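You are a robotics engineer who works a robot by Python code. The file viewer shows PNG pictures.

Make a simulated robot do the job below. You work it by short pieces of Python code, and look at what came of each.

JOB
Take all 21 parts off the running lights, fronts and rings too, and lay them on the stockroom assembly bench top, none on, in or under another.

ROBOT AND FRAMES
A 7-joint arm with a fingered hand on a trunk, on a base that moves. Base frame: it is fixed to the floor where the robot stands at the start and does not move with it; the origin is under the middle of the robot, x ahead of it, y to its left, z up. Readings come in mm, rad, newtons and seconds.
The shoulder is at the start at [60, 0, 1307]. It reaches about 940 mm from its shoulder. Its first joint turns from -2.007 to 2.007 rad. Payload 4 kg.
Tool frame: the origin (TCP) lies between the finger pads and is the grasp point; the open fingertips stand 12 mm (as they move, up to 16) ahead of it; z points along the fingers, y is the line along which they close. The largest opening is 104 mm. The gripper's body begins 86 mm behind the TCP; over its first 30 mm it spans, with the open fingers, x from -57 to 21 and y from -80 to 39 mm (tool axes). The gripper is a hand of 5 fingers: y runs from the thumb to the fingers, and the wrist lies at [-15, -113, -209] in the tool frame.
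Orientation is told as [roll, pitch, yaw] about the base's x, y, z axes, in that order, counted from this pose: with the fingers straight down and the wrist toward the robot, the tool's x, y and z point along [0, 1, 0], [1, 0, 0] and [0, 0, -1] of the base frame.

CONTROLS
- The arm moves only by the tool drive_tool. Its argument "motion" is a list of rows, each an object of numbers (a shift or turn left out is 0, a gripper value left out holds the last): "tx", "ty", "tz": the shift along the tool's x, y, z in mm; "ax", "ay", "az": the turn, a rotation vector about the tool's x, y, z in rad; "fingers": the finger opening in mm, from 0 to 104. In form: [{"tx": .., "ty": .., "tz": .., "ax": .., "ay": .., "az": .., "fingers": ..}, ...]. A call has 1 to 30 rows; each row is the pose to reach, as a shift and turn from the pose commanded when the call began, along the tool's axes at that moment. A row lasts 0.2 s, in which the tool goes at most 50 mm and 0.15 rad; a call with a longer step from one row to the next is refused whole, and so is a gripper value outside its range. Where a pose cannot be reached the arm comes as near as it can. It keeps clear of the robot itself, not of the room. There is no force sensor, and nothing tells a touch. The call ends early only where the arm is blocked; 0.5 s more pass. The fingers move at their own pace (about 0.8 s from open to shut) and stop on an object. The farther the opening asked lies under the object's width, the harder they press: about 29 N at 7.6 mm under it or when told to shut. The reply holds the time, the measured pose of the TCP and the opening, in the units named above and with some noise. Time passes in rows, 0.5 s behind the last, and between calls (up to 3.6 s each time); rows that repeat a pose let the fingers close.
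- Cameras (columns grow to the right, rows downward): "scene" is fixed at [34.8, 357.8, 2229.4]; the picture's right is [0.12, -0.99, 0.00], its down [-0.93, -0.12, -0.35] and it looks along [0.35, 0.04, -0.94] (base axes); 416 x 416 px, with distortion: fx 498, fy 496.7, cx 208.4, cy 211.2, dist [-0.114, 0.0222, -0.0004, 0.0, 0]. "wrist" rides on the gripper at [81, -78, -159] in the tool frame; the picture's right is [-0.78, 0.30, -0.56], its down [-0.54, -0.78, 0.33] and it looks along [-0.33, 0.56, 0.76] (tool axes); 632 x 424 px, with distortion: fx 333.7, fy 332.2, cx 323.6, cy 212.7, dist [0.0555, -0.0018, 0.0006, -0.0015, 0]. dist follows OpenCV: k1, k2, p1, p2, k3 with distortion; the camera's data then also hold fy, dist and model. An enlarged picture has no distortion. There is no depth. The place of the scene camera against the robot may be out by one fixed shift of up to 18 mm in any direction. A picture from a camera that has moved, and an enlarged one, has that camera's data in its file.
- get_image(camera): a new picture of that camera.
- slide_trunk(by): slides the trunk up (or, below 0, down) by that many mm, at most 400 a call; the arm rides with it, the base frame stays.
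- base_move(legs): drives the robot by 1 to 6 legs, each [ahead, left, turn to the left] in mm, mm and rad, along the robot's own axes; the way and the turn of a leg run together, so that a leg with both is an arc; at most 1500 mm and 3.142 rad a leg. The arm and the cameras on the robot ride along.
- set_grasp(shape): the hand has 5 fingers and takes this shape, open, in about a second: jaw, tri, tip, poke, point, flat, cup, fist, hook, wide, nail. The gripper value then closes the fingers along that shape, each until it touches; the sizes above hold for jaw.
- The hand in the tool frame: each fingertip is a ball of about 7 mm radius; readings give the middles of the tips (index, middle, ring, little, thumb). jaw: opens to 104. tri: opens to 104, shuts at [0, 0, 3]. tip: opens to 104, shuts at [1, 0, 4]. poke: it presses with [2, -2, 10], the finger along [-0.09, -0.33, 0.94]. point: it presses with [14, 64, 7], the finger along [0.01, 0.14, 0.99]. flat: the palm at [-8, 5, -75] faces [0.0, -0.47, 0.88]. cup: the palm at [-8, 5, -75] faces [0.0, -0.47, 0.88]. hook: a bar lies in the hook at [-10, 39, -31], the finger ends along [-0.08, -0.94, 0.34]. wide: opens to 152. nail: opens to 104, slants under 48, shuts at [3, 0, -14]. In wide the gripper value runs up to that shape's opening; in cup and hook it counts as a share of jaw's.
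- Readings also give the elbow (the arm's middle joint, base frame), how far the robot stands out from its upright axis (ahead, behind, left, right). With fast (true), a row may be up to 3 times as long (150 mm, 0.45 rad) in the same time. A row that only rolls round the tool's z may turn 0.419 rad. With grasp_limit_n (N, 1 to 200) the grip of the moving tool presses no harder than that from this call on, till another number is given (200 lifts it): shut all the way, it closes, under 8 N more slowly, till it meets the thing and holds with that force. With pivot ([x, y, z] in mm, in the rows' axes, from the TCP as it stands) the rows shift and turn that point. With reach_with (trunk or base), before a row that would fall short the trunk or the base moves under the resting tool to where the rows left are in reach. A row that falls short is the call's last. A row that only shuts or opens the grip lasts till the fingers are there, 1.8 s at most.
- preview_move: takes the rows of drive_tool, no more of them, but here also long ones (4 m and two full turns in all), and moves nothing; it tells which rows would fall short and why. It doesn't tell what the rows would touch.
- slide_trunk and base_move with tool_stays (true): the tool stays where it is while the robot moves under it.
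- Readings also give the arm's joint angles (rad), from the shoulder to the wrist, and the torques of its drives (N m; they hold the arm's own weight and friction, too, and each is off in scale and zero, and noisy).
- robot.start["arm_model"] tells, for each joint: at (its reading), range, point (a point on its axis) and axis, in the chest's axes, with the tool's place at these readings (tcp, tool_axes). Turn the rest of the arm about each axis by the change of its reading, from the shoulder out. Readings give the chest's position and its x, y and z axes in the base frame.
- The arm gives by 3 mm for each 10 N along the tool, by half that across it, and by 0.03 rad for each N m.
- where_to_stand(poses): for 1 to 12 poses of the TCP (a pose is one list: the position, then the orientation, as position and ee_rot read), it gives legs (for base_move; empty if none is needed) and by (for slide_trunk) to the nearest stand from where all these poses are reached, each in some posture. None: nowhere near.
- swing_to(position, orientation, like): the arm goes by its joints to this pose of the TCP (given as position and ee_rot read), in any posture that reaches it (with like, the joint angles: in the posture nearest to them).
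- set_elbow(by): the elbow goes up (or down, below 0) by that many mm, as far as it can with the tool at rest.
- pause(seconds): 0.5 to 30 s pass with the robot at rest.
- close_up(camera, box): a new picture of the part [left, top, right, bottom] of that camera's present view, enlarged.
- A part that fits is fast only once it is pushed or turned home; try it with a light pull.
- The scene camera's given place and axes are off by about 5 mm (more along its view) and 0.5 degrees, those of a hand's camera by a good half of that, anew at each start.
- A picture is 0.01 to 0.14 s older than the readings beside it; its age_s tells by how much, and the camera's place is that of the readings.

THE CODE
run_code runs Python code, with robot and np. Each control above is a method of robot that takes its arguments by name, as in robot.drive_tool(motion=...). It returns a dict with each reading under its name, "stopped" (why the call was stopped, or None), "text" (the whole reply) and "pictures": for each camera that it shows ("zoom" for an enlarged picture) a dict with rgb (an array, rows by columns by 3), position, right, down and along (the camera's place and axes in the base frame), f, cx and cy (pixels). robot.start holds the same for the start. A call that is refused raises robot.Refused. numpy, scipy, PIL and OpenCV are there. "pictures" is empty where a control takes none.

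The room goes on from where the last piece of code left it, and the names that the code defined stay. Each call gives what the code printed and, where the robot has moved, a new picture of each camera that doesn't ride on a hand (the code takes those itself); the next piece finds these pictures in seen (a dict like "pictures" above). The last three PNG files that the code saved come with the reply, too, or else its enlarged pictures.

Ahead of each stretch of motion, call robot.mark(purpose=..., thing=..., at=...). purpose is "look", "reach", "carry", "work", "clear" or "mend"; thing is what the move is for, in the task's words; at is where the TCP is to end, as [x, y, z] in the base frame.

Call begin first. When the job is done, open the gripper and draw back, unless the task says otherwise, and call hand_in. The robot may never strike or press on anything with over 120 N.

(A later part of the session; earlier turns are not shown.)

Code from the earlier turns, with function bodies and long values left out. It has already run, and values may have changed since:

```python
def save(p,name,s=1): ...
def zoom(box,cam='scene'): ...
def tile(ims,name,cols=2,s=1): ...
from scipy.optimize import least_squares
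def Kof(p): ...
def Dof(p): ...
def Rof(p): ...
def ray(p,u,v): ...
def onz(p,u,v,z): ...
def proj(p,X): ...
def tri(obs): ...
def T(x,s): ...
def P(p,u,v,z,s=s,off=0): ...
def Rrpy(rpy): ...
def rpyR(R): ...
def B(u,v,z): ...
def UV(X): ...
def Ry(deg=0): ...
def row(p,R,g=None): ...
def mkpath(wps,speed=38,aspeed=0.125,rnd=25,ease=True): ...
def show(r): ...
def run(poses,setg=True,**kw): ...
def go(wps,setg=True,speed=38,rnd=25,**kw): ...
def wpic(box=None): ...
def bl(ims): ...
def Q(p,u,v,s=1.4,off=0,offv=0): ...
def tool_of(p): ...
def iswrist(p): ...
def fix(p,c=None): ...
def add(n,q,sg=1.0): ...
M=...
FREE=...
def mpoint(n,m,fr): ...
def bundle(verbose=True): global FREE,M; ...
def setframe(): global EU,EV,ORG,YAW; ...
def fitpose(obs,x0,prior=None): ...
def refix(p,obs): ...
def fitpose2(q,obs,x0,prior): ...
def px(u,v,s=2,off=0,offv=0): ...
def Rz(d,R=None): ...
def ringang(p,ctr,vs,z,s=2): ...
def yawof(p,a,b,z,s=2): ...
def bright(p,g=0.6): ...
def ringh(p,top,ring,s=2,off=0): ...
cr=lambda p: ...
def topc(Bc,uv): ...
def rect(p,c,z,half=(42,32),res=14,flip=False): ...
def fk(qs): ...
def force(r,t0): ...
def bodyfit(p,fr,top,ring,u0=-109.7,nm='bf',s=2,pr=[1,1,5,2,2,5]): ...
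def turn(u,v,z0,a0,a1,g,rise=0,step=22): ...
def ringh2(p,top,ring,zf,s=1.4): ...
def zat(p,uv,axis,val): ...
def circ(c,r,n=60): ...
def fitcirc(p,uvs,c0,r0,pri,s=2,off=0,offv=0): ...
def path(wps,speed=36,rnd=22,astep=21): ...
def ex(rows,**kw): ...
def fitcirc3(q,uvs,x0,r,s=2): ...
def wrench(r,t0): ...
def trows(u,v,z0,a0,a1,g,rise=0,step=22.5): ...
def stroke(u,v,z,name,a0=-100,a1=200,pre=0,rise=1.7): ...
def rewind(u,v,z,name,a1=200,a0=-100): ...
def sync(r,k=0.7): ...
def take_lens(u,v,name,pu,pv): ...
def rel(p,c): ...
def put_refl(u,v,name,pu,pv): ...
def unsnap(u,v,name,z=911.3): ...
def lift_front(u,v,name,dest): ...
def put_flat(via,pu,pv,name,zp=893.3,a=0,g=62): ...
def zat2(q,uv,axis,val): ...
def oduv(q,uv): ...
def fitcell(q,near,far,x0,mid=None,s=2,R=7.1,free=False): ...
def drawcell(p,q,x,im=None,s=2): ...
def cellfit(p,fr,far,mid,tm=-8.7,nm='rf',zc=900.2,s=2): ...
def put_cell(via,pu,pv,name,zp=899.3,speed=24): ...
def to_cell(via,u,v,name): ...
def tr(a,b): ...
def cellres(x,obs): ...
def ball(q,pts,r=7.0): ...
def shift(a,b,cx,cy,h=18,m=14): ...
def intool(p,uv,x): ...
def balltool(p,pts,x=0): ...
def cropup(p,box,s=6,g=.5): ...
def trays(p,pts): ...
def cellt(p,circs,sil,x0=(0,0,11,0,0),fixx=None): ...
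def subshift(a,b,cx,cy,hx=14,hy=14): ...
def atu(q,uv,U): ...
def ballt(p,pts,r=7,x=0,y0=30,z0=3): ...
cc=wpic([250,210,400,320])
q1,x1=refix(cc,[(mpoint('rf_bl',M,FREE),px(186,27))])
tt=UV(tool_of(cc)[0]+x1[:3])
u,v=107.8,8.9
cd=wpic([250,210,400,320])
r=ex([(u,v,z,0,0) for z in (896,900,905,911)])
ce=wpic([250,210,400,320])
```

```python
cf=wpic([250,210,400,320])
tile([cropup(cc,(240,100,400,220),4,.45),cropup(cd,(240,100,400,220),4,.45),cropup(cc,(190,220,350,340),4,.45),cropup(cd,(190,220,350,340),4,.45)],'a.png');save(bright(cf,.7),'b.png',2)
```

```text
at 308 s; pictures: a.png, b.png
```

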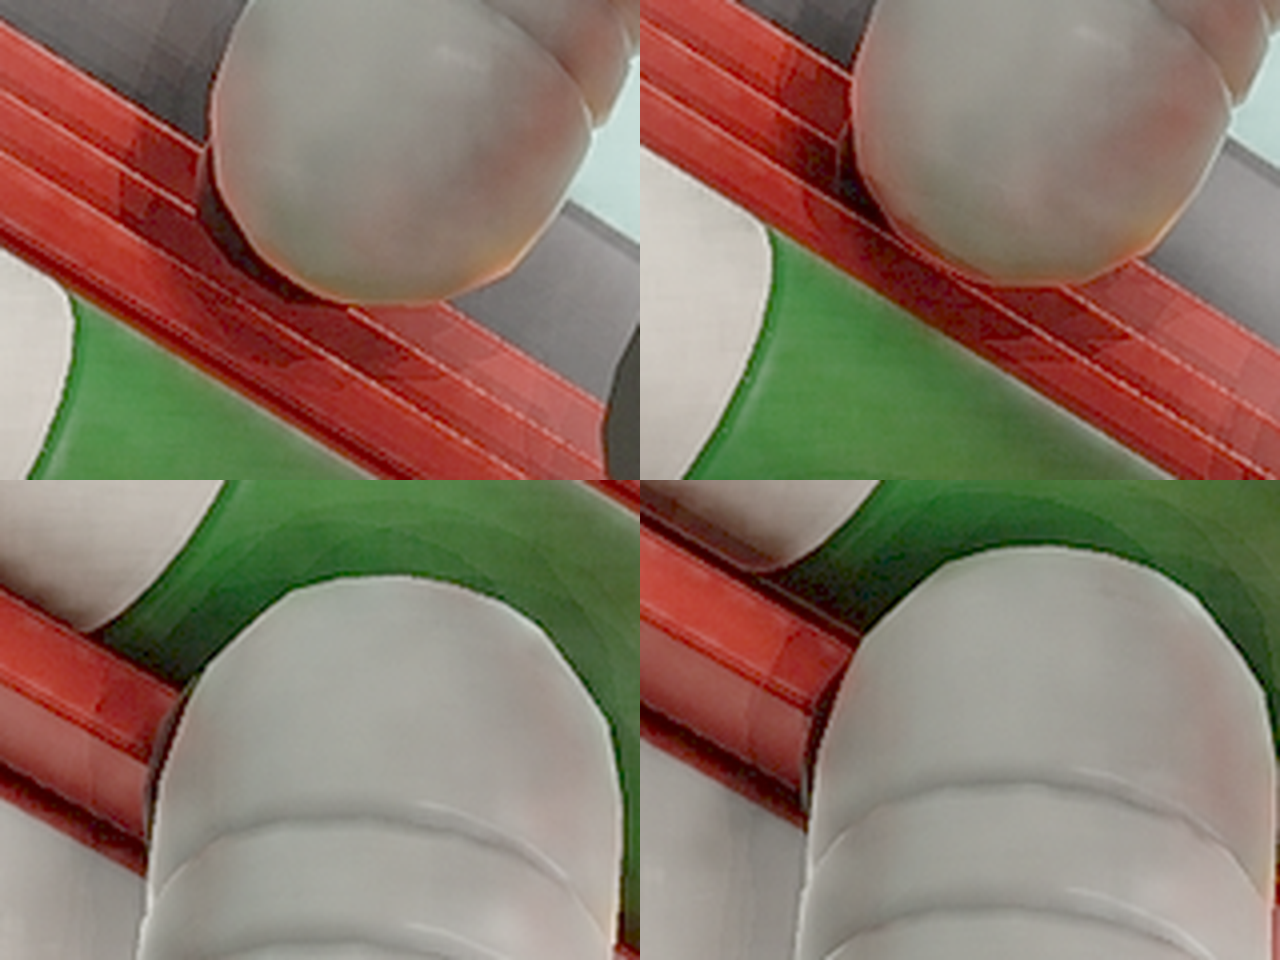

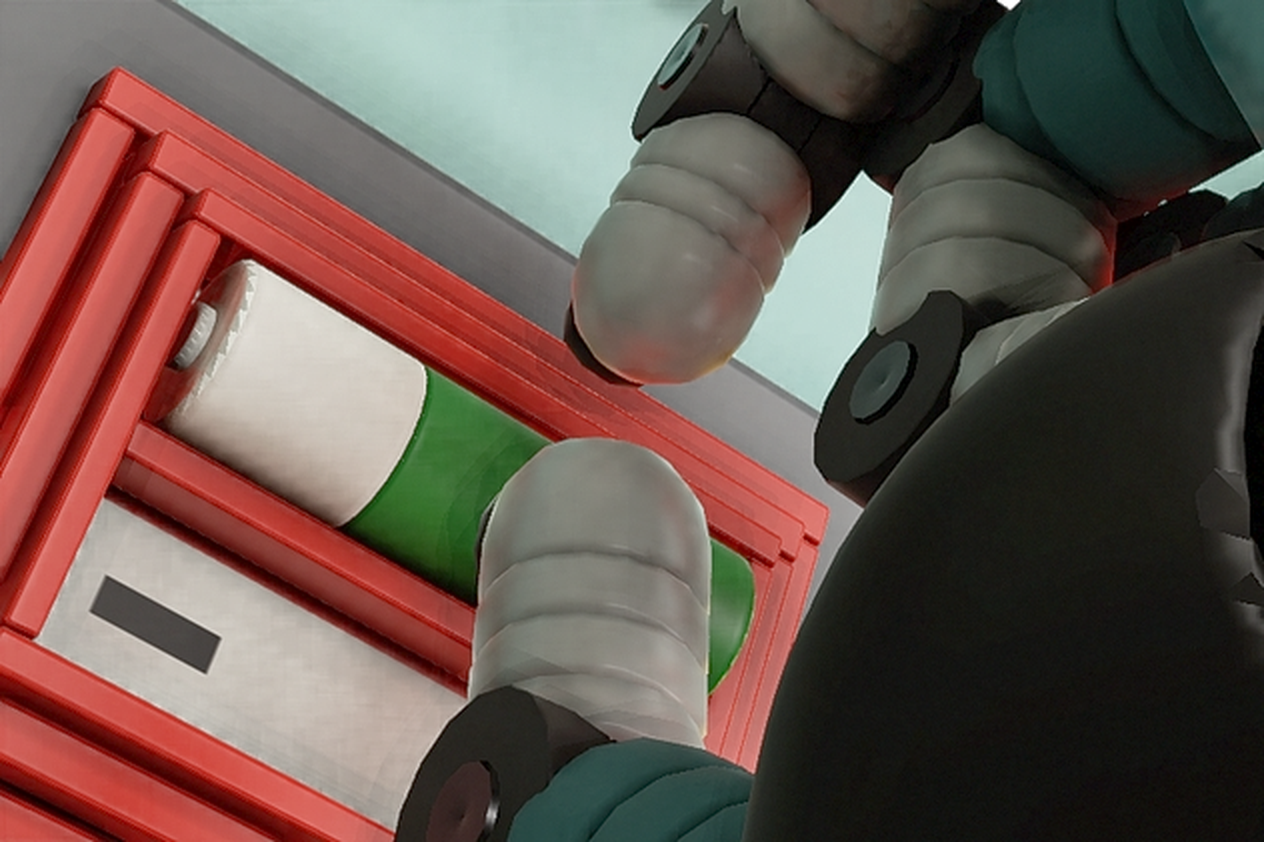

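```python
u,v=107.6,8.1
robot.mark(purpose='mend',thing='red light far cell',at=list(B(u,v,895)))
r=ex([(u,v,908,0,11.5),(u,v,902,0,11.5),(u,v,897.5,0,11.5),(u,v,895.2,0,11.5)]);print(r['fingertips'][0],r['fingertips'][4])
cg=wpic([250,210,400,320]);tile([bright(cg,.7),cropup(cg,(240,110,400,215),4,.45),cropup(cg,(190,220,350,325),4,.45)],'a.png')
```

```text
t 308.7 uvz [107.8   9.4 895.8] cmd [107.6   8.1 895.2] rot [-0.2  0.1 12.2] gap 11.4 stopped None
[2.7, 12.6, -14.1] [3.1, -13.9, -15.0]
at 309 s; pictures: scene, a.png
```

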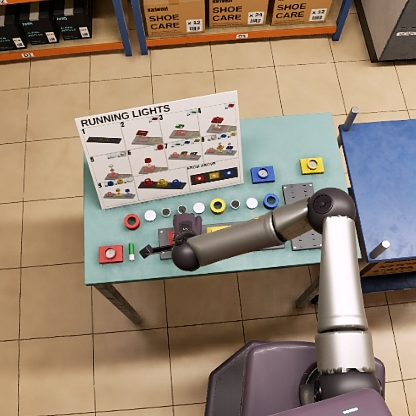

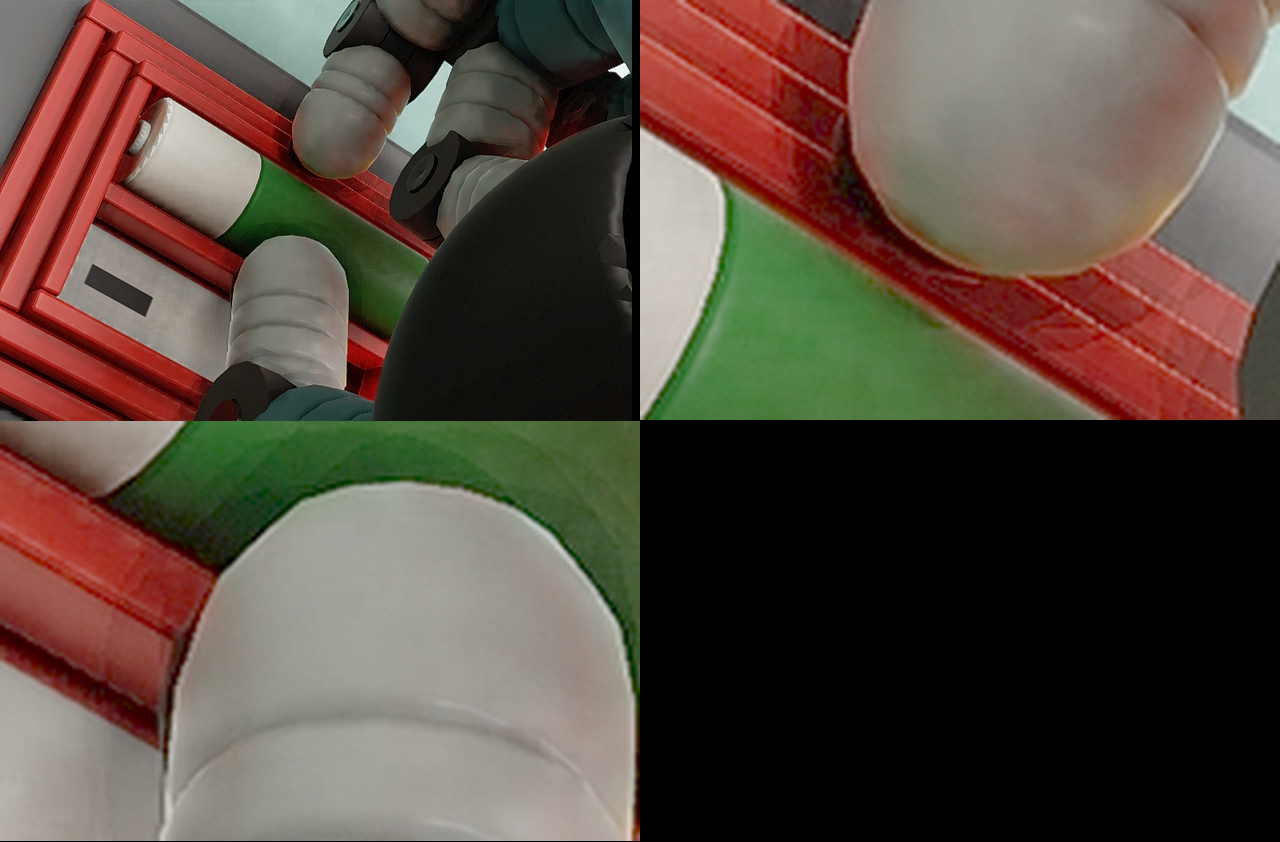

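```python
r=ex([(u,v,895.7,0,0),(u,v,895.7,0,0)],grasp_limit_n=8);print(r['fingertips'][0],r['fingertips'][4])
ch=wpic([250,210,400,320])
robot.mark(purpose='carry',thing='red light far cell',at=list(B(227,-22,882)))
r=ex([(u,v,z,0,0) for z in (897.5,900.5,904.5)]);print(r['fingertips'][0],r['fingertips'][4])
ci=wpic([250,210,400,320]);tile([bright(ch,.7),bright(ci,.7),cropup(ch,(240,110,398,215),4,.45),cropup(ci,(240,110,398,215),4,.45)],'a.png')
```

```text
t 310.1 uvz [107.7   9.2 895.6] cmd [107.6   8.1 895.7] rot [-0.2  0.1 12.2] gap 9.1 stopped None
[4.2, 11.3, -13.3] [3.3, -12.9, -14.1]
t 311.2 uvz [107.6   8.  904.8] cmd [107.6   8.1 904.5] rot [-0.2  0.1 12.2] gap 8.9 stopped None
[4.1, 12.3, -13.5] [2.0, -13.4, -14.7]
at 311 s; pictures: scene, a.png
```

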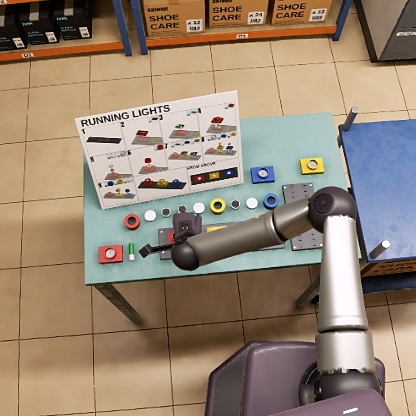

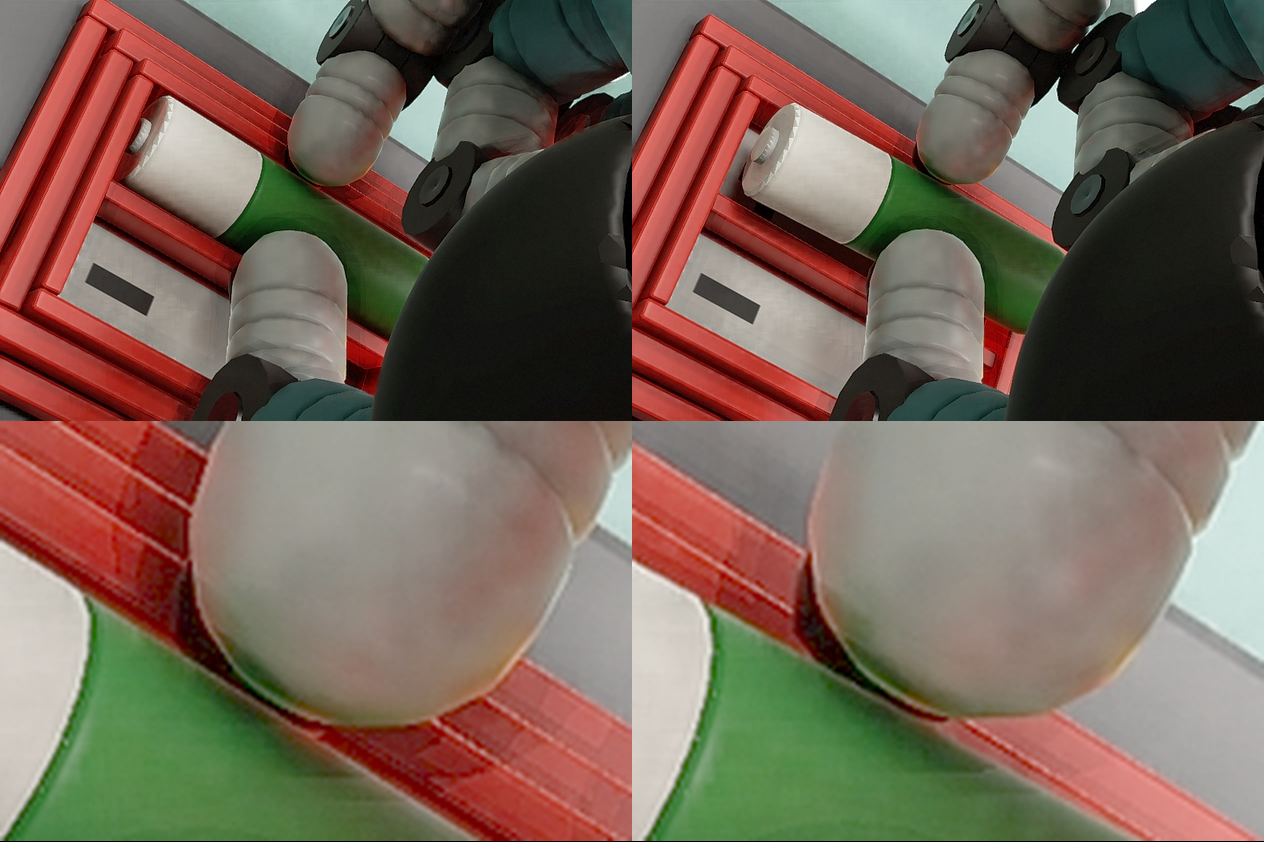

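```python
pu,pv=209,-19
robot.mark(purpose='carry',thing='red light far cell',at=list(B(pu,pv,883.5)))
r=ex(path([(109,8,912,2),(130,2,916,22),(200,-17,912,85),(pu,pv,900,90),(pu,pv,889,90)],speed=22,astep=8.2)+[(pu,pv,885.8,90,0),(pu,pv,884.3,90,0)]);print(r['fingertips'][0],r['fingertips'][4])
cj=wpic([230,200,410,330]);z=zoom([110,225,160,275]);save(bright(cj,.8),'a.png',2);save(z,'b.png',2)
```

```text
t 314.7 uvz [210.4 -18.4 884. ] cmd [209.  -19.  884.3] rot [  0.3   0.1 102.3] gap 0.0 stopped None
[4.2, 3.4, -12.5] [3.1, -7.2, -15.0]
at 315 s; pictures: scene, a.png, b.png
```

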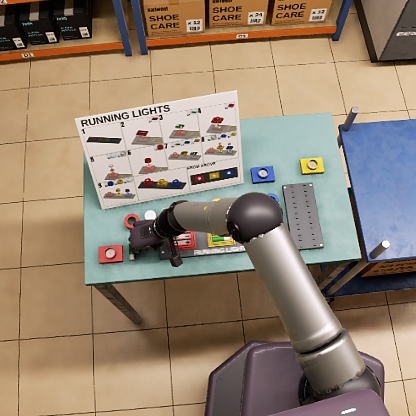

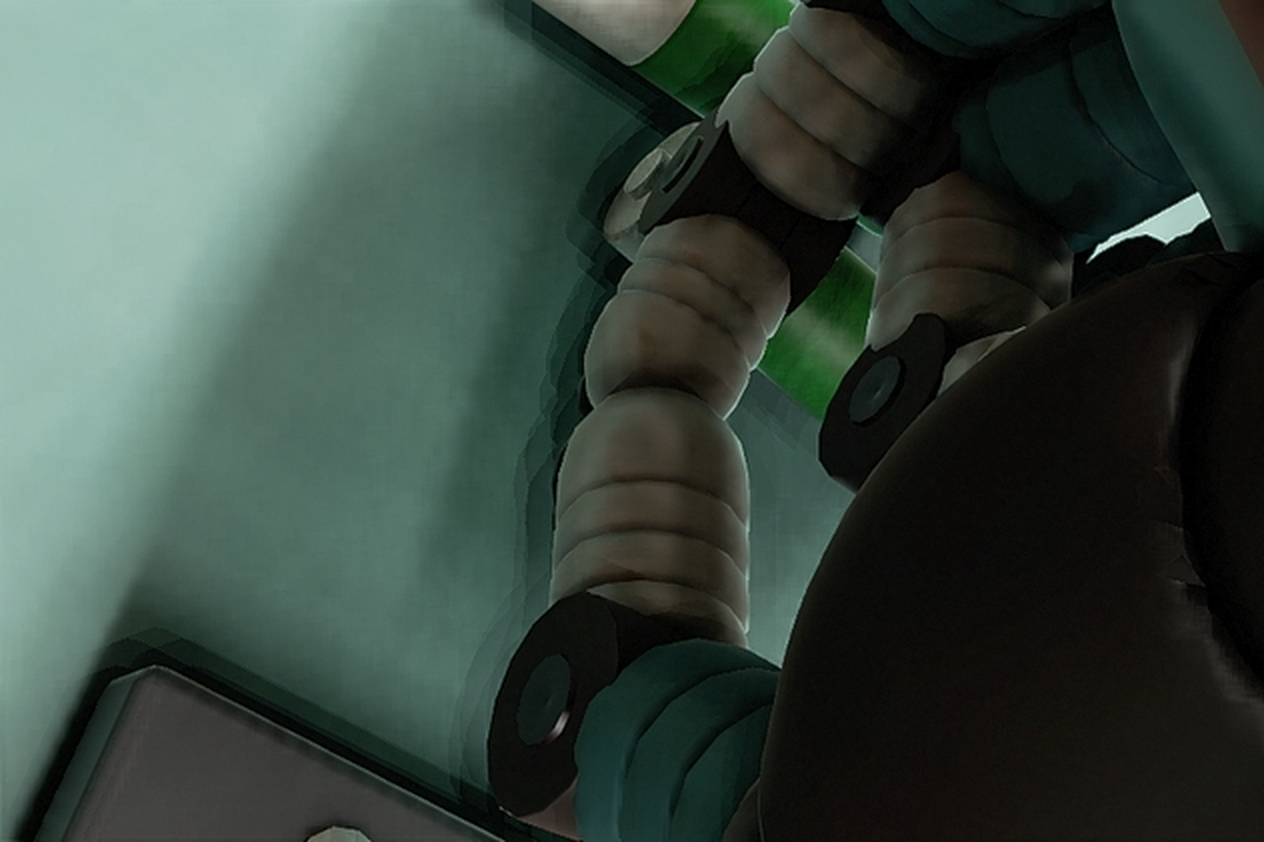

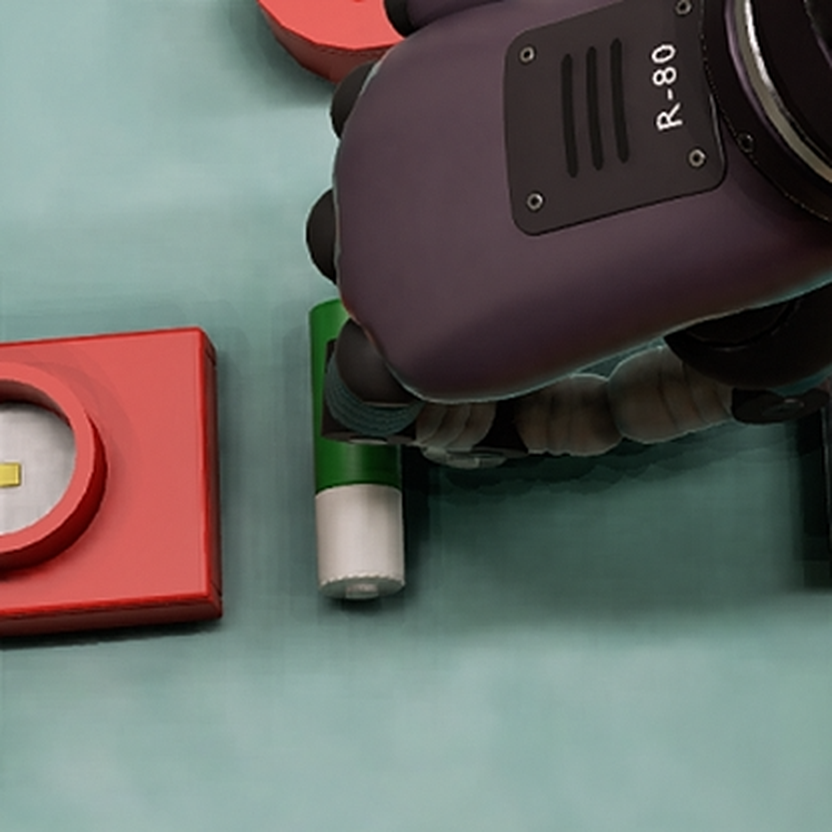

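```python
robot.mark(purpose='reach',thing='red light back',at=list(B(107.5,0.3,896)))
rows=path([(207,-19,905,90,0),(190,-16,922,75,10),(115,0,922,5,41),(107.5,0.3,912,0,41)],speed=34,astep=15)
rows=[x[:4]+(0 if i<2 else 41,) for i,x in enumerate(rows)]
r=ex(rows,fast=True);print(r['fingertips'][0],r['fingertips'][4])
ck=wpic([220,200,400,335]);z=zoom([95,215,165,285]);save(bright(ck,.7),'a.png',2);save(z,'b.png',2);save(bright(ci,.7),'c.png',2)
```

```text
t 317.0 uvz [106.8   0.4 911.4] cmd [107.5   0.3 912. ] rot [ 0.2  0.3 11.8] gap 41.2 stopped None
[0.9, 27.6, -14.0] [1.5, -27.8, -14.6]
at 317 s; pictures: scene, a.png, b.png, c.png
```

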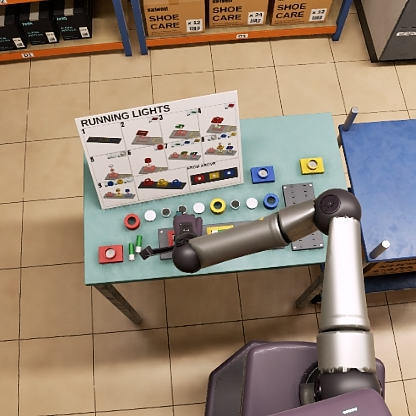

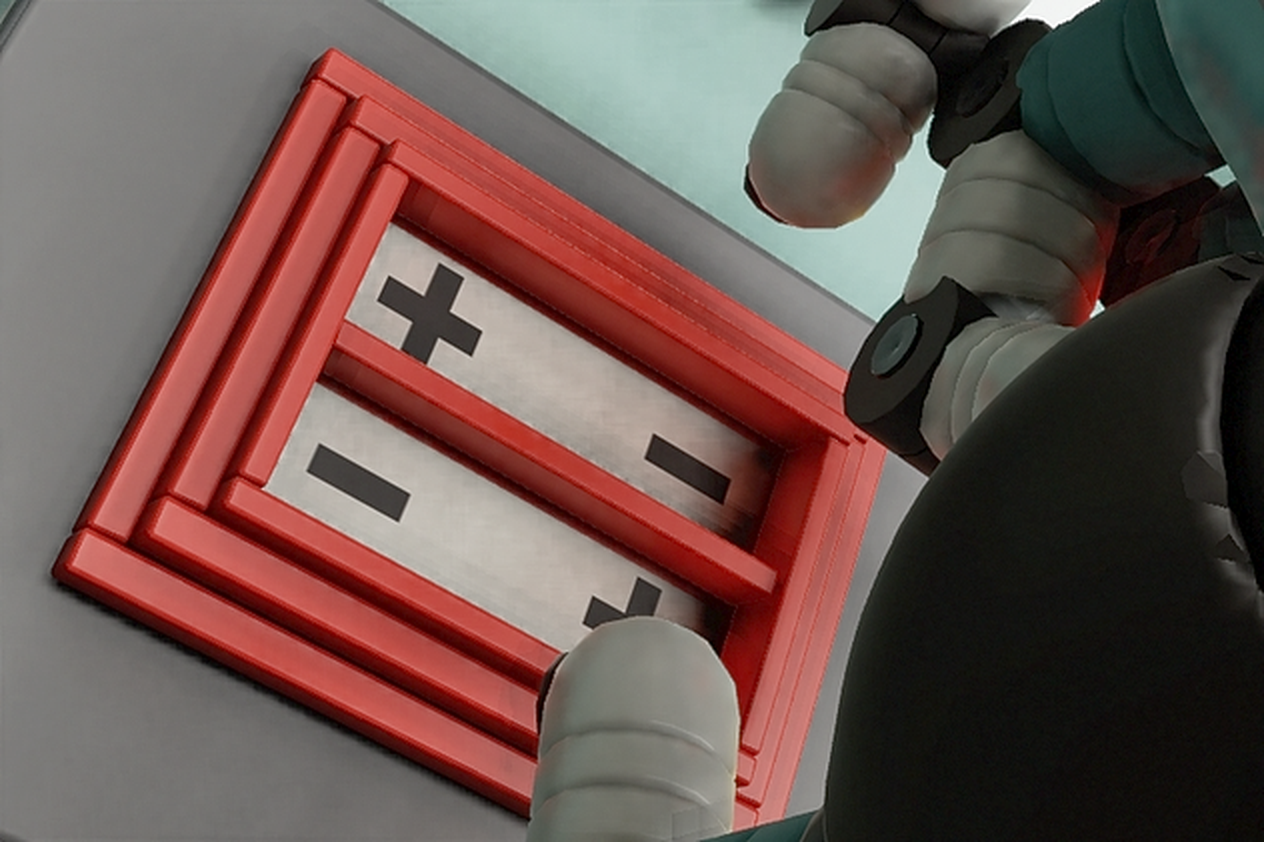

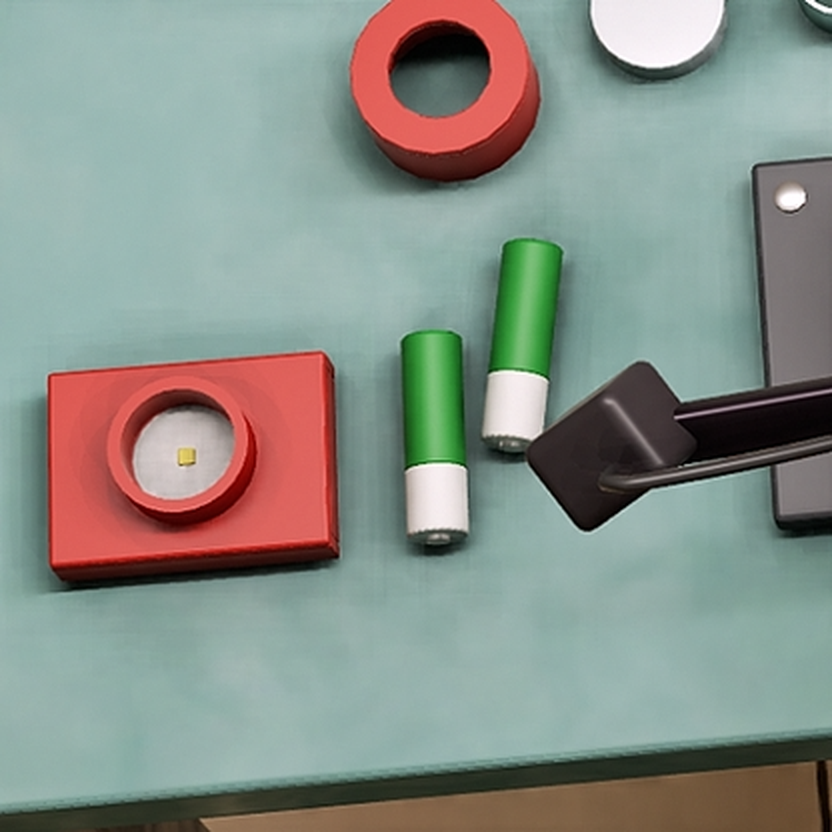

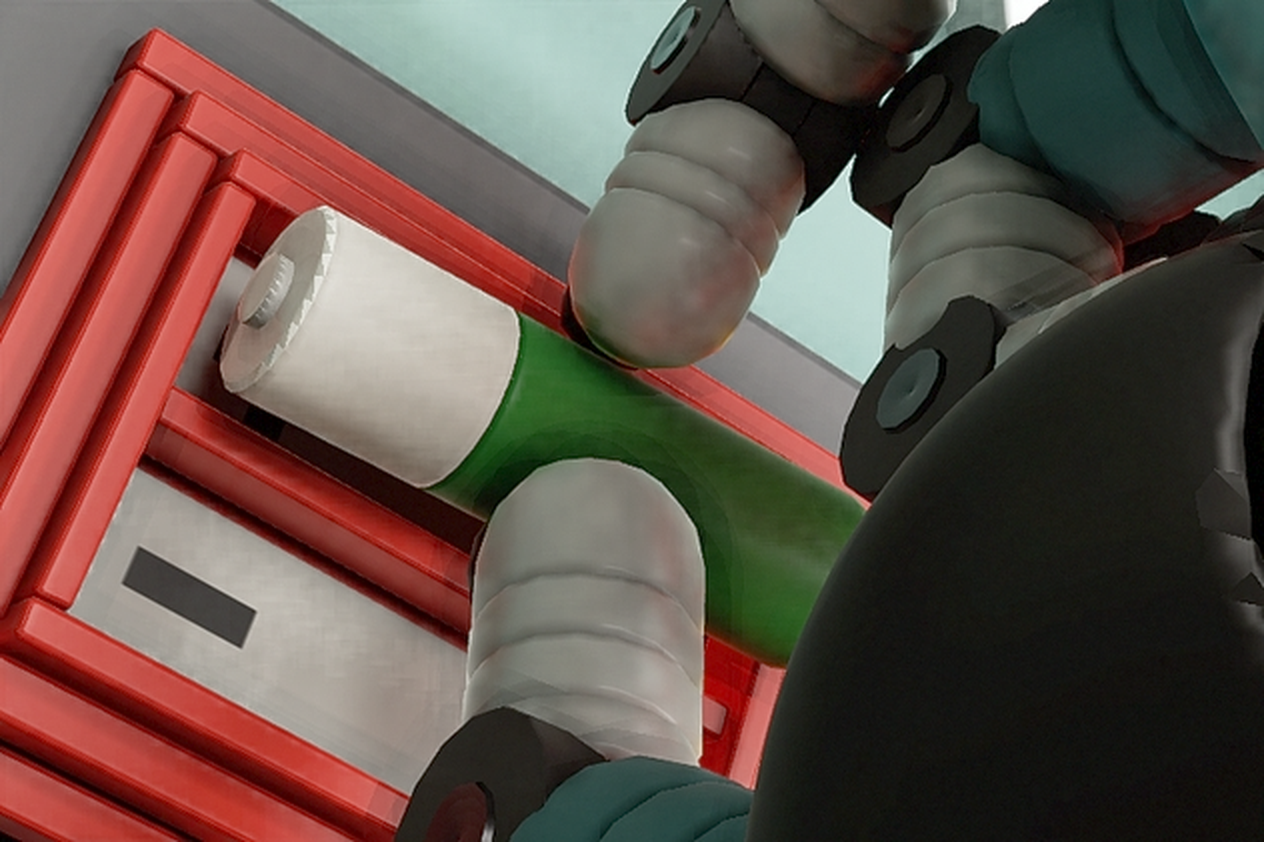

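```python
def cellx(p,circs,sil,x0=(3,0,-5,0,0)):
    obs=[(o,d,t) for t,pts in circs for o,d in trays(p,pts)]+[(o,d,None) for o,d in trays(p,sil)]
    def rs(x):
        c=x[:3];a=np.array([1,x[3],x[4]]);a=a/np.linalg.norm(a);out=[]
        for o,d,t in obs:
            if t is None: n=np.cross(a,d);n/=np.linalg.norm(n);out.append(abs((o-c)@n)-7.05)
            else: s=(t-(o-c)@a)/(d@a);out.append(np.linalg.norm(o+s*d-c-t*a)-7.05)
        return np.r_[out,(x[1]+1)*.5]
    s=least_squares(rs,x0);return s.x[:3].round(1),np.degrees(s.x[3:]).round(1),s.fun.round(1)
print(cellx(ci,[(24.3,[(325,207),(285,232),(245,290),(221,360),(232,390),(290,345),(330,265)]),(8.7,[(519,315),(515,365),(485,435),(430,488)])],[(420,258),(600,355),(750,440),(850,497),(330,438),(475,513),(740,650)]))
q1,x1=refix(ck,[(mpoint('rf_'+k,M,FREE),px(*uv)) for k,uv in dict(bl=(331,47),fl=(53,574)).items()]);tt=UV(tool_of(ck)[0]+x1[:3]);print(tt,x1)
for n,uv,zz in [('lip bl out',(395,141),901.5),('lip fl out',(223,500),901.5),('lip br out',(852,432),901.5),('div r near',(760,578),900.5),('div l near',(336,342),900.5),('div l far',(346,320),900.5),('lip in br',(830,440),901.5),('lip in fl',(264,490),901.5)]:
    print(n,UV(onz(q1,*px(*uv),zz)).round(1))
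print(ballt(ck,[(748,165),(757,200),(785,222),(820,228),(860,217),(888,185)],7,1.2,27,-14),ballt(ck,[(555,675),(585,635),(625,617),(665,619),(705,640),(732,680)],7.6,1.2,-27,-14))
for x in (4.2,5.2): print(intool(ck,px(744,186),x),intool(ck,px(567,652),x))
```

```text
(array([ 3.4, -0.9, -6.4]), array([-3.7, -1.4]), array([-0. , -0.1,  0.1,  0.1, -0. ,  0.1, -0. ,  0.2, -0.2, -0. ,  0.2,  0. ,  0.2,  0. , -0.1, -0.2, -0.1,  0. ,  0. ]))
[106.3   1.5 910.9] [ 1.3 -0.7 -0.7 -0.3 -0.2  1.1]
lip bl out [138.9  19.7 901.5]
lip fl out [139.  -18.6 901.5]
lip br out [ 81.5  19.  901.5]
div r near [ 86.2   0.2 900.5]
div l near [135.5  -0.6 900.5]
div l far [135.6   1.8 900.5]
lip in br [ 83.7  16.8 901.5]
lip in fl [136.1 -16.2 901.5]
(array([ 27.9, -13.9]), array([-0.2,  0.2,  0.1, -0.1, -0. ,  0. ])) (array([-27.9, -15.4]), array([-0.1,  0. ,  0. , -0. , -0. , -0. ]))
[ 4.2 24.9 -6.9] [  4.2 -22.6  -4.8]
[ 5.2 23.5 -9. ] [  5.2 -23.3  -6.9]
at 317 s; pictures: none, as the robot has not moved
```

```python
u,v=109.3,-0.6
robot.mark(purpose='reach',thing='red light back',at=list(B(u,v,893.3)))
r=ex([(u-.8,v+.3,906,0,38),(u,v,899,0,38),(u,v,894.8,0,38),(u,v,893.3,0,38),(u,v,893.3,0,0),(u,v,893.3,0,0)],grasp_limit_n=6);print(r['fingertips'][0],r['fingertips'][4])
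k1=wpic([220,200,400,335])
if 30<r['finger_gap']<37:
    robot.mark(purpose='carry',thing='red light back',at=list(B(322,62,884)))
    r=ex([(u,v,z,0,0) for z in (895.5,900,906,913)]);print(r['fingertips'][0],r['fingertips'][4])
k2=wpic([220,200,400,335]);tile([bright(k1,.7),bright(k2,.7)],'a.png')
```

```text
t 319.4 uvz [108.5  -1.3 892.8] cmd [109.3  -0.6 893.3] rot [ 0.   0.3 12. ] gap 34.3 stopped None
[1.2, 23.9, -14.4] [1.6, -26.5, -15.4]
t 320.8 uvz [109.3  -0.8 911.9] cmd [109.3  -0.6 913. ] rot [ 0.   0.3 12. ] gap 34.2 stopped None
[1.2, 23.9, -14.4] [1.6, -26.5, -15.4]
at 321 s; pictures: scene, a.png
```

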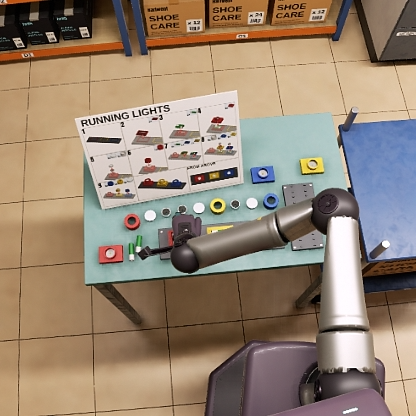

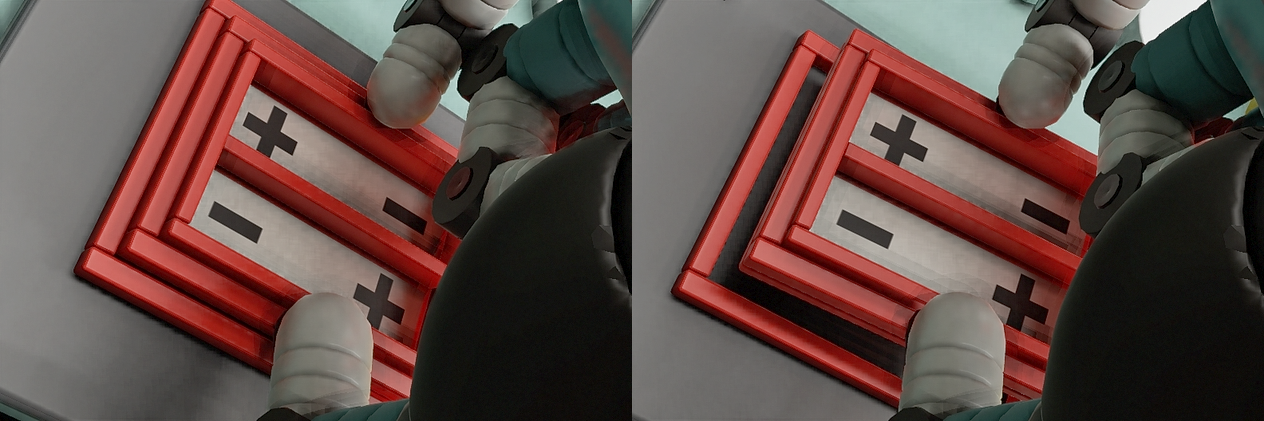

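```python
for x in (10,11.5,13): print(x,'thumb hub',intool(cj,px(545,700),x).round(1),'rim low',intool(cj,px(489,760),x).round(1),intool(cj,px(500,800),x).round(1),'finger hub',intool(cj,px(685,160),x).round(1))
print(ballt(cj,[(565,440),(590,408),(625,390),(670,390),(715,410),(745,460)],7.6,3.2,-7,-15))
z=zoom([85,190,165,270]);save(z,'a.png',2)
q=fix(z)
def sp(z,uv,zz,s=2): return UV(onz(fix(z),*px(*uv,s),zz)).round(1)
```

```text
10 thumb hub [ 10.  -29.8 -25.4] rim low [ 10.  -33.8 -20.1] [ 10.  -37.  -23.8] finger hub [ 10.   21.1 -17. ]
11.5 thumb hub [ 11.5 -30.9 -28.4] rim low [ 11.5 -34.7 -23.2] [ 11.5 -38.  -26.9] finger hub [ 11.5  18.9 -20.2]
13 thumb hub [ 13.  -32.  -31.4] rim low [ 13.  -35.7 -26.3] [ 13.  -38.9 -29.9] finger hub [ 13.   16.7 -23.4]
(array([ -6.9, -17.1]), array([ 0.1,  0.1, -0. , -0.2,  0.1,  0.1]))
at 321 s; pictures: a.png
```

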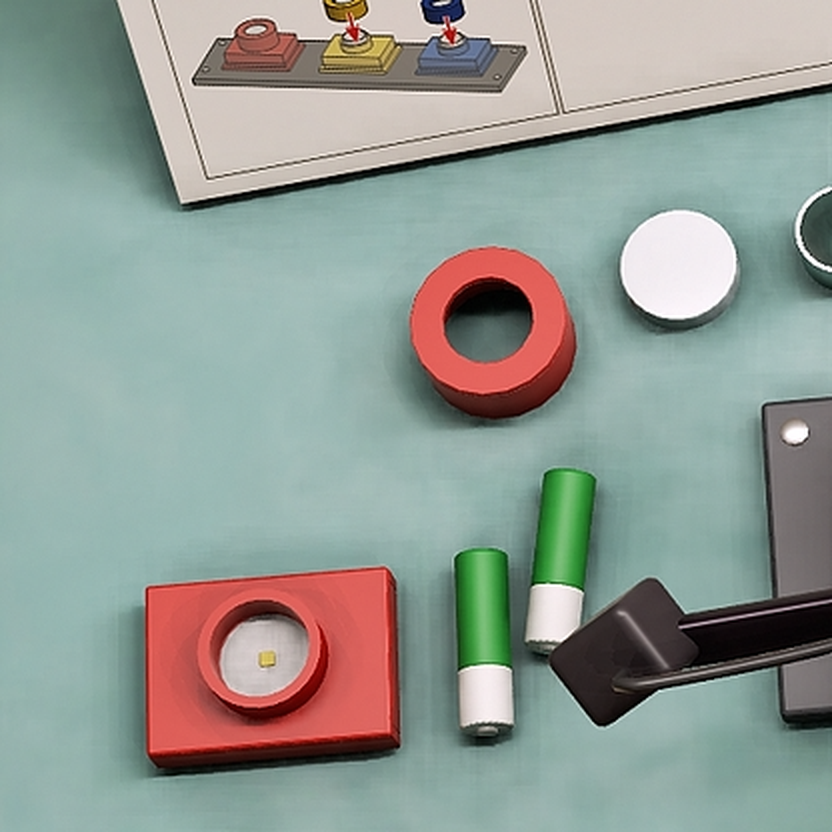

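```python
print(sp(z,(183,204),881),sp(z,(147,588),895.4),sp(z,(390,568),895.4),sp(z,(411,322),902))
pu,pv=323,61
robot.mark(purpose='carry',thing='red light back',at=list(B(pu,pv,883.8)))
r=ex(path([(128,5,921),(312,58,920),(pu,pv,905),(pu,pv,889)],speed=36)+[(pu,pv,885.7,0,0),(pu,pv,883.8,0,0)]);print(r['fingertips'][0],r['fingertips'][4])
k3=wpic([220,200,400,335])
if 30<r['finger_gap']<37:
    robot.mark(purpose='clear',thing='red light back',at=list(B(pu,pv,915)))
    r=ex([(pu,pv,884,0,40)])
k4=wpic([220,200,400,335]);tile([bright(k3,.7),bright(k4,.7)],'a.png')
```

```text
[333.7 116.6 881. ] [342.9   0.6 895.4] [277.2  -0.  895.4] [268.   67.7 902. ]
t 323.5 uvz [322.5  62.2 883. ] cmd [323.   61.  883.8] rot [ 0.   0.3 12.1] gap 34.2 stopped None
[1.2, 23.9, -14.4] [1.6, -26.5, -15.4]
t 324.7 uvz [322.3  62.3 882.6] cmd [323.  61. 884.] rot [ 0.   0.3 12.1] gap 40.9 stopped None
at 325 s; pictures: scene, a.png
```

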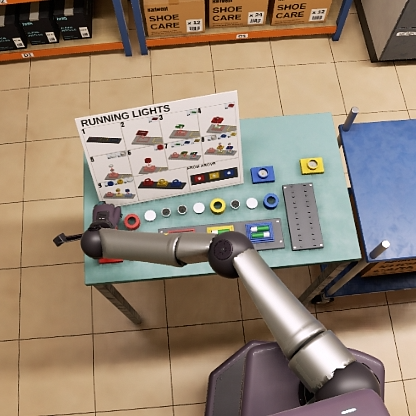

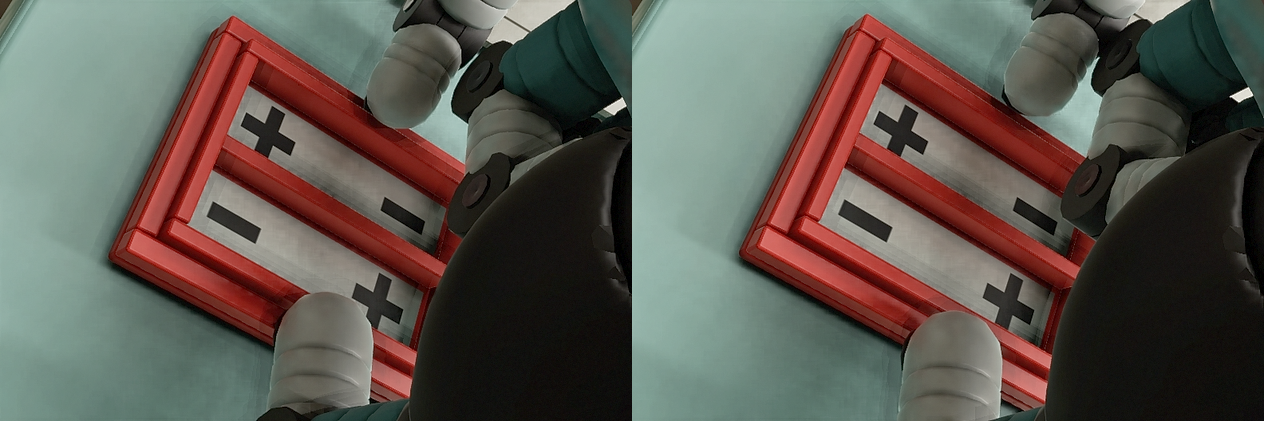

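```python
robot.mark(purpose='clear',thing='red light back',at=list(B(318,55,915)))
u,v=0.3,-8
rows=path([(pu,pv-1,906,0,40),(300,45,924,8,40),(25,-6,924,86,48),(u,v,916,90,48),(u,v,908,90,48)],speed=42,astep=15)
rows=[x[:4]+(40 if i<2 else 48,) for i,x in enumerate(rows)]
robot.mark(purpose='reach',thing='yellow light near cell',at=list(B(u,v,896.5)))
r=ex(rows,fast=True);print(r['fingertips'][0],r['fingertips'][4])
y1=wpic([215,195,415,340]);z=zoom([200,215,242,257]);save(bright(y1,.7),'a.png',2);save(z,'b.png',2)
```

```text
t 327.7 uvz [ -1.8  -8.  908. ] cmd [  0.3  -8.  908. ] rot [  0.1   0.2 102. ] gap 47.7 stopped None
[1.1, 30.4, -14.3] [1.2, -32.1, -14.5]
at 328 s; pictures: scene, a.png, b.png
```

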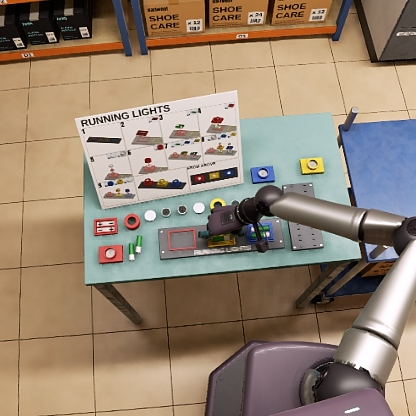

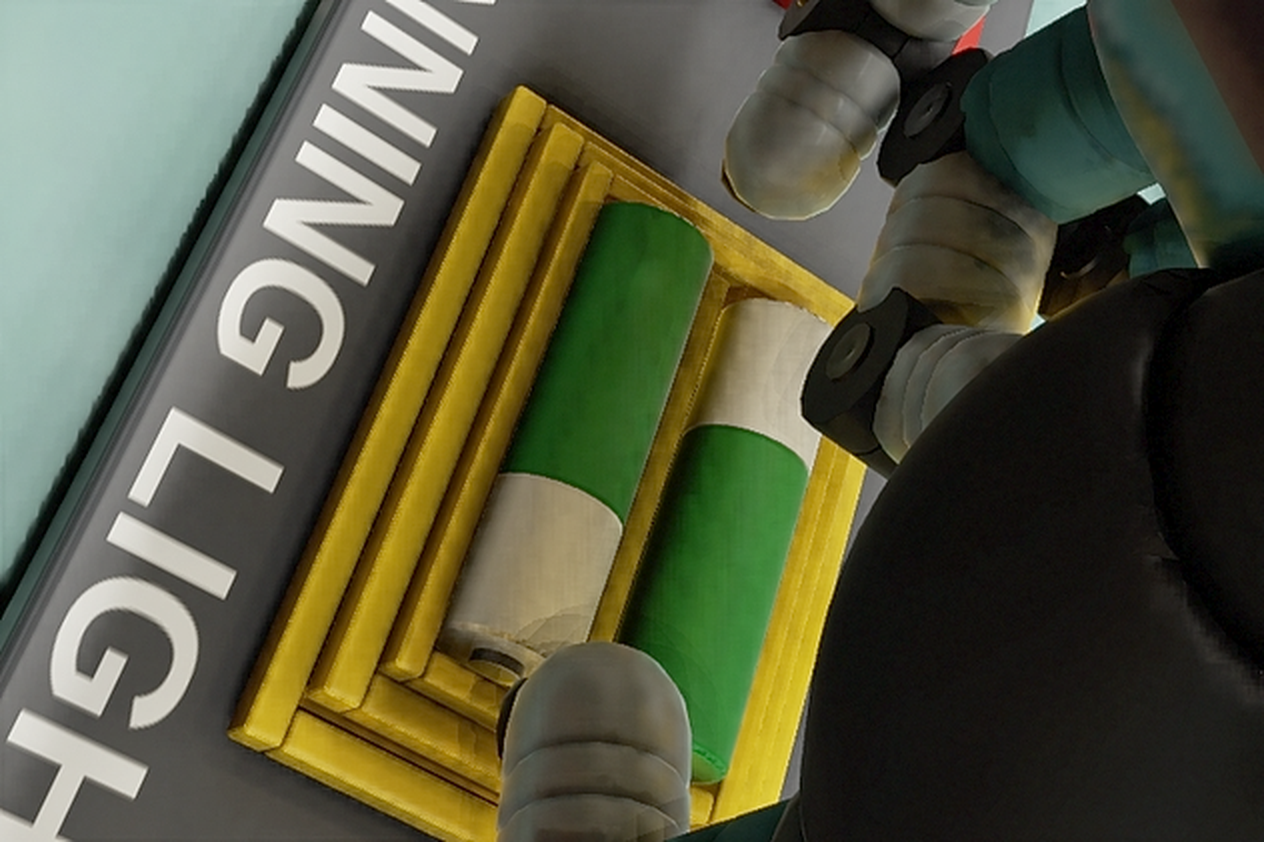

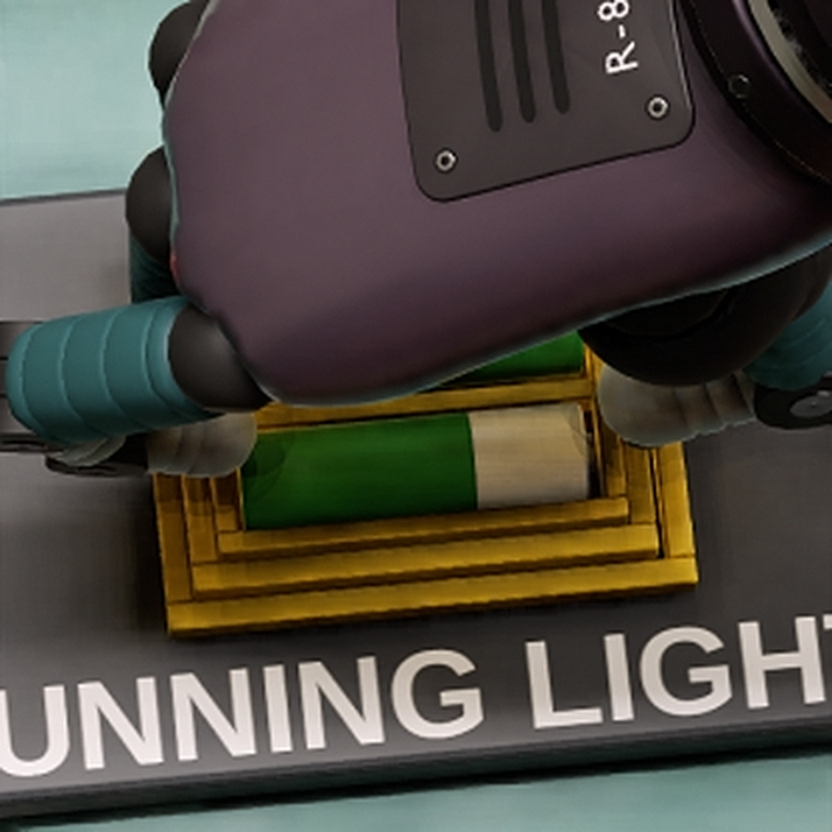

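```python
fr=dict(fl=(522,85),fr=(229,736))
t,c=cellfit(y1,fr,[(605,204),(630,201),(665,209),(698,230),(713,255)],[(502,473),(540,475),(590,494),(622,525)],tm=-8.7,nm='yf')
t,c2=cellfit(y1,fr,[(728,305),(755,298),(790,303),(822,320)],[(690,428),(730,425),(775,440),(808,468)],tm=8.7,nm='yf')
q1,x1=refix(y1,[(mpoint('yf_'+k,M,FREE),px(*uv)) for k,uv in fr.items()]);tt=UV(tool_of(y1)[0]+x1[:3])
for n,uv,zz in [('lip fr out',(383,665),901.5),('lip fl out',(586,160),901.5),('lip fr in',(432,652),901.5)]:
    print(n,UV(onz(q1,*px(*uv),zz)).round(1))
print(ballt(y1,[(725,150),(733,188),(760,212),(795,220),(830,208),(858,178)],7,1.1,30,-14),ballt(y1,[(520,690),(550,657),(590,642),(630,646),(668,675),(688,715)],7.6,1.1,-30,-14))
for x in (4.2,5.2): print(intool(y1,px(721,175),x),intool(y1,px(525,678),x))
```

```text
tcp [  0.2  -6.9 907.3] cell [ 2.6 -9.1] [-0.2 -0.4 -0.5 -0.6 -0.2  0.2  0.4  0.5  0.2]
tcp [  0.2  -6.9 907.3] cell [5.7 7.4] [ 1.6 -2.9 -4.2 -0.1  2.6 -2.5 -0.5  5.7]
lip fr out [-27.9 -20.2 901.5]
lip fl out [ 29.7 -20.2 901.5]
lip fr in [-24.8 -16.2 901.5]
(array([ 30.2, -15.4]), array([-0.1,  0.1,  0. , -0. , -0.1,  0.1])) (array([-31.5, -15.3]), array([ 0. , -0. , -0. ,  0. , -0.1,  0. ]))
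[ 4.2 28.  -7.9] [  4.2 -26.5  -4.4]
[  5.2  26.5 -10. ] [  5.2 -27.2  -6.5]
at 328 s; pictures: none, as the robot has not moved
```

```python
q2,x2=refix(z,[(mpoint('yf_fl',M,FREE),px(168,628)),(mpoint('yf_fr',M,FREE),px(697,578))]);print(x2)
for n,uv,zz in [('green end',(241,470),907),('white end',(587,445),907),('finger in',(257,440),922),('thumb in',(598,402),922),('lip fl',(221,548),901.5),('lip fr',(628,513),901.5),('finger near',(205,475),920),('thumb near',(655,446),920),('cell far sil',(470,411),902.4)]:
    print(n,UV(onz(q2,*px(*uv),zz)).round(1))
```

```text
[-0.  -0.  -0.   0.2 -0.2 -0.2]
green end [ 25.4 -10.1 907. ]
white end [-23.3 -11.1 907. ]
finger in [ 23.3 -10.6 922. ]
thumb in [-24.5  -9.6 922. ]
lip fl [ 29.2 -19.6 901.5]
lip fr [-28.4 -19.9 901.5]
finger near [ 30.9 -14.3 920. ]
thumb near [-31.8 -16.1 920. ]
cell far sil [ -7.8  -3.1 902.4]
at 328 s; pictures: none, as the robot has not moved
```

```python
u,v=1.4,-9.4
r=ex([(u,v,904,90,48),(u,v,899.5,90,48),(u,v,896.3,90,48)]);print(r['fingertips'][0],r['fingertips'][4])
y2=wpic([235,200,405,335]);z=zoom([204,220,240,250]);save(bright(y2,.6),'a.png',2);save(bright(z,.7),'b.png',2)
```

```text
t 328.7 uvz [  2.2  -9.9 895.9] cmd [  1.4  -9.4 896.3] rot [  0.2   0.3 101.9] gap 47.8 stopped None
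[1.1, 30.4, -14.3] [1.2, -32.1, -14.5]
at 329 s; pictures: scene, a.png, b.png
```

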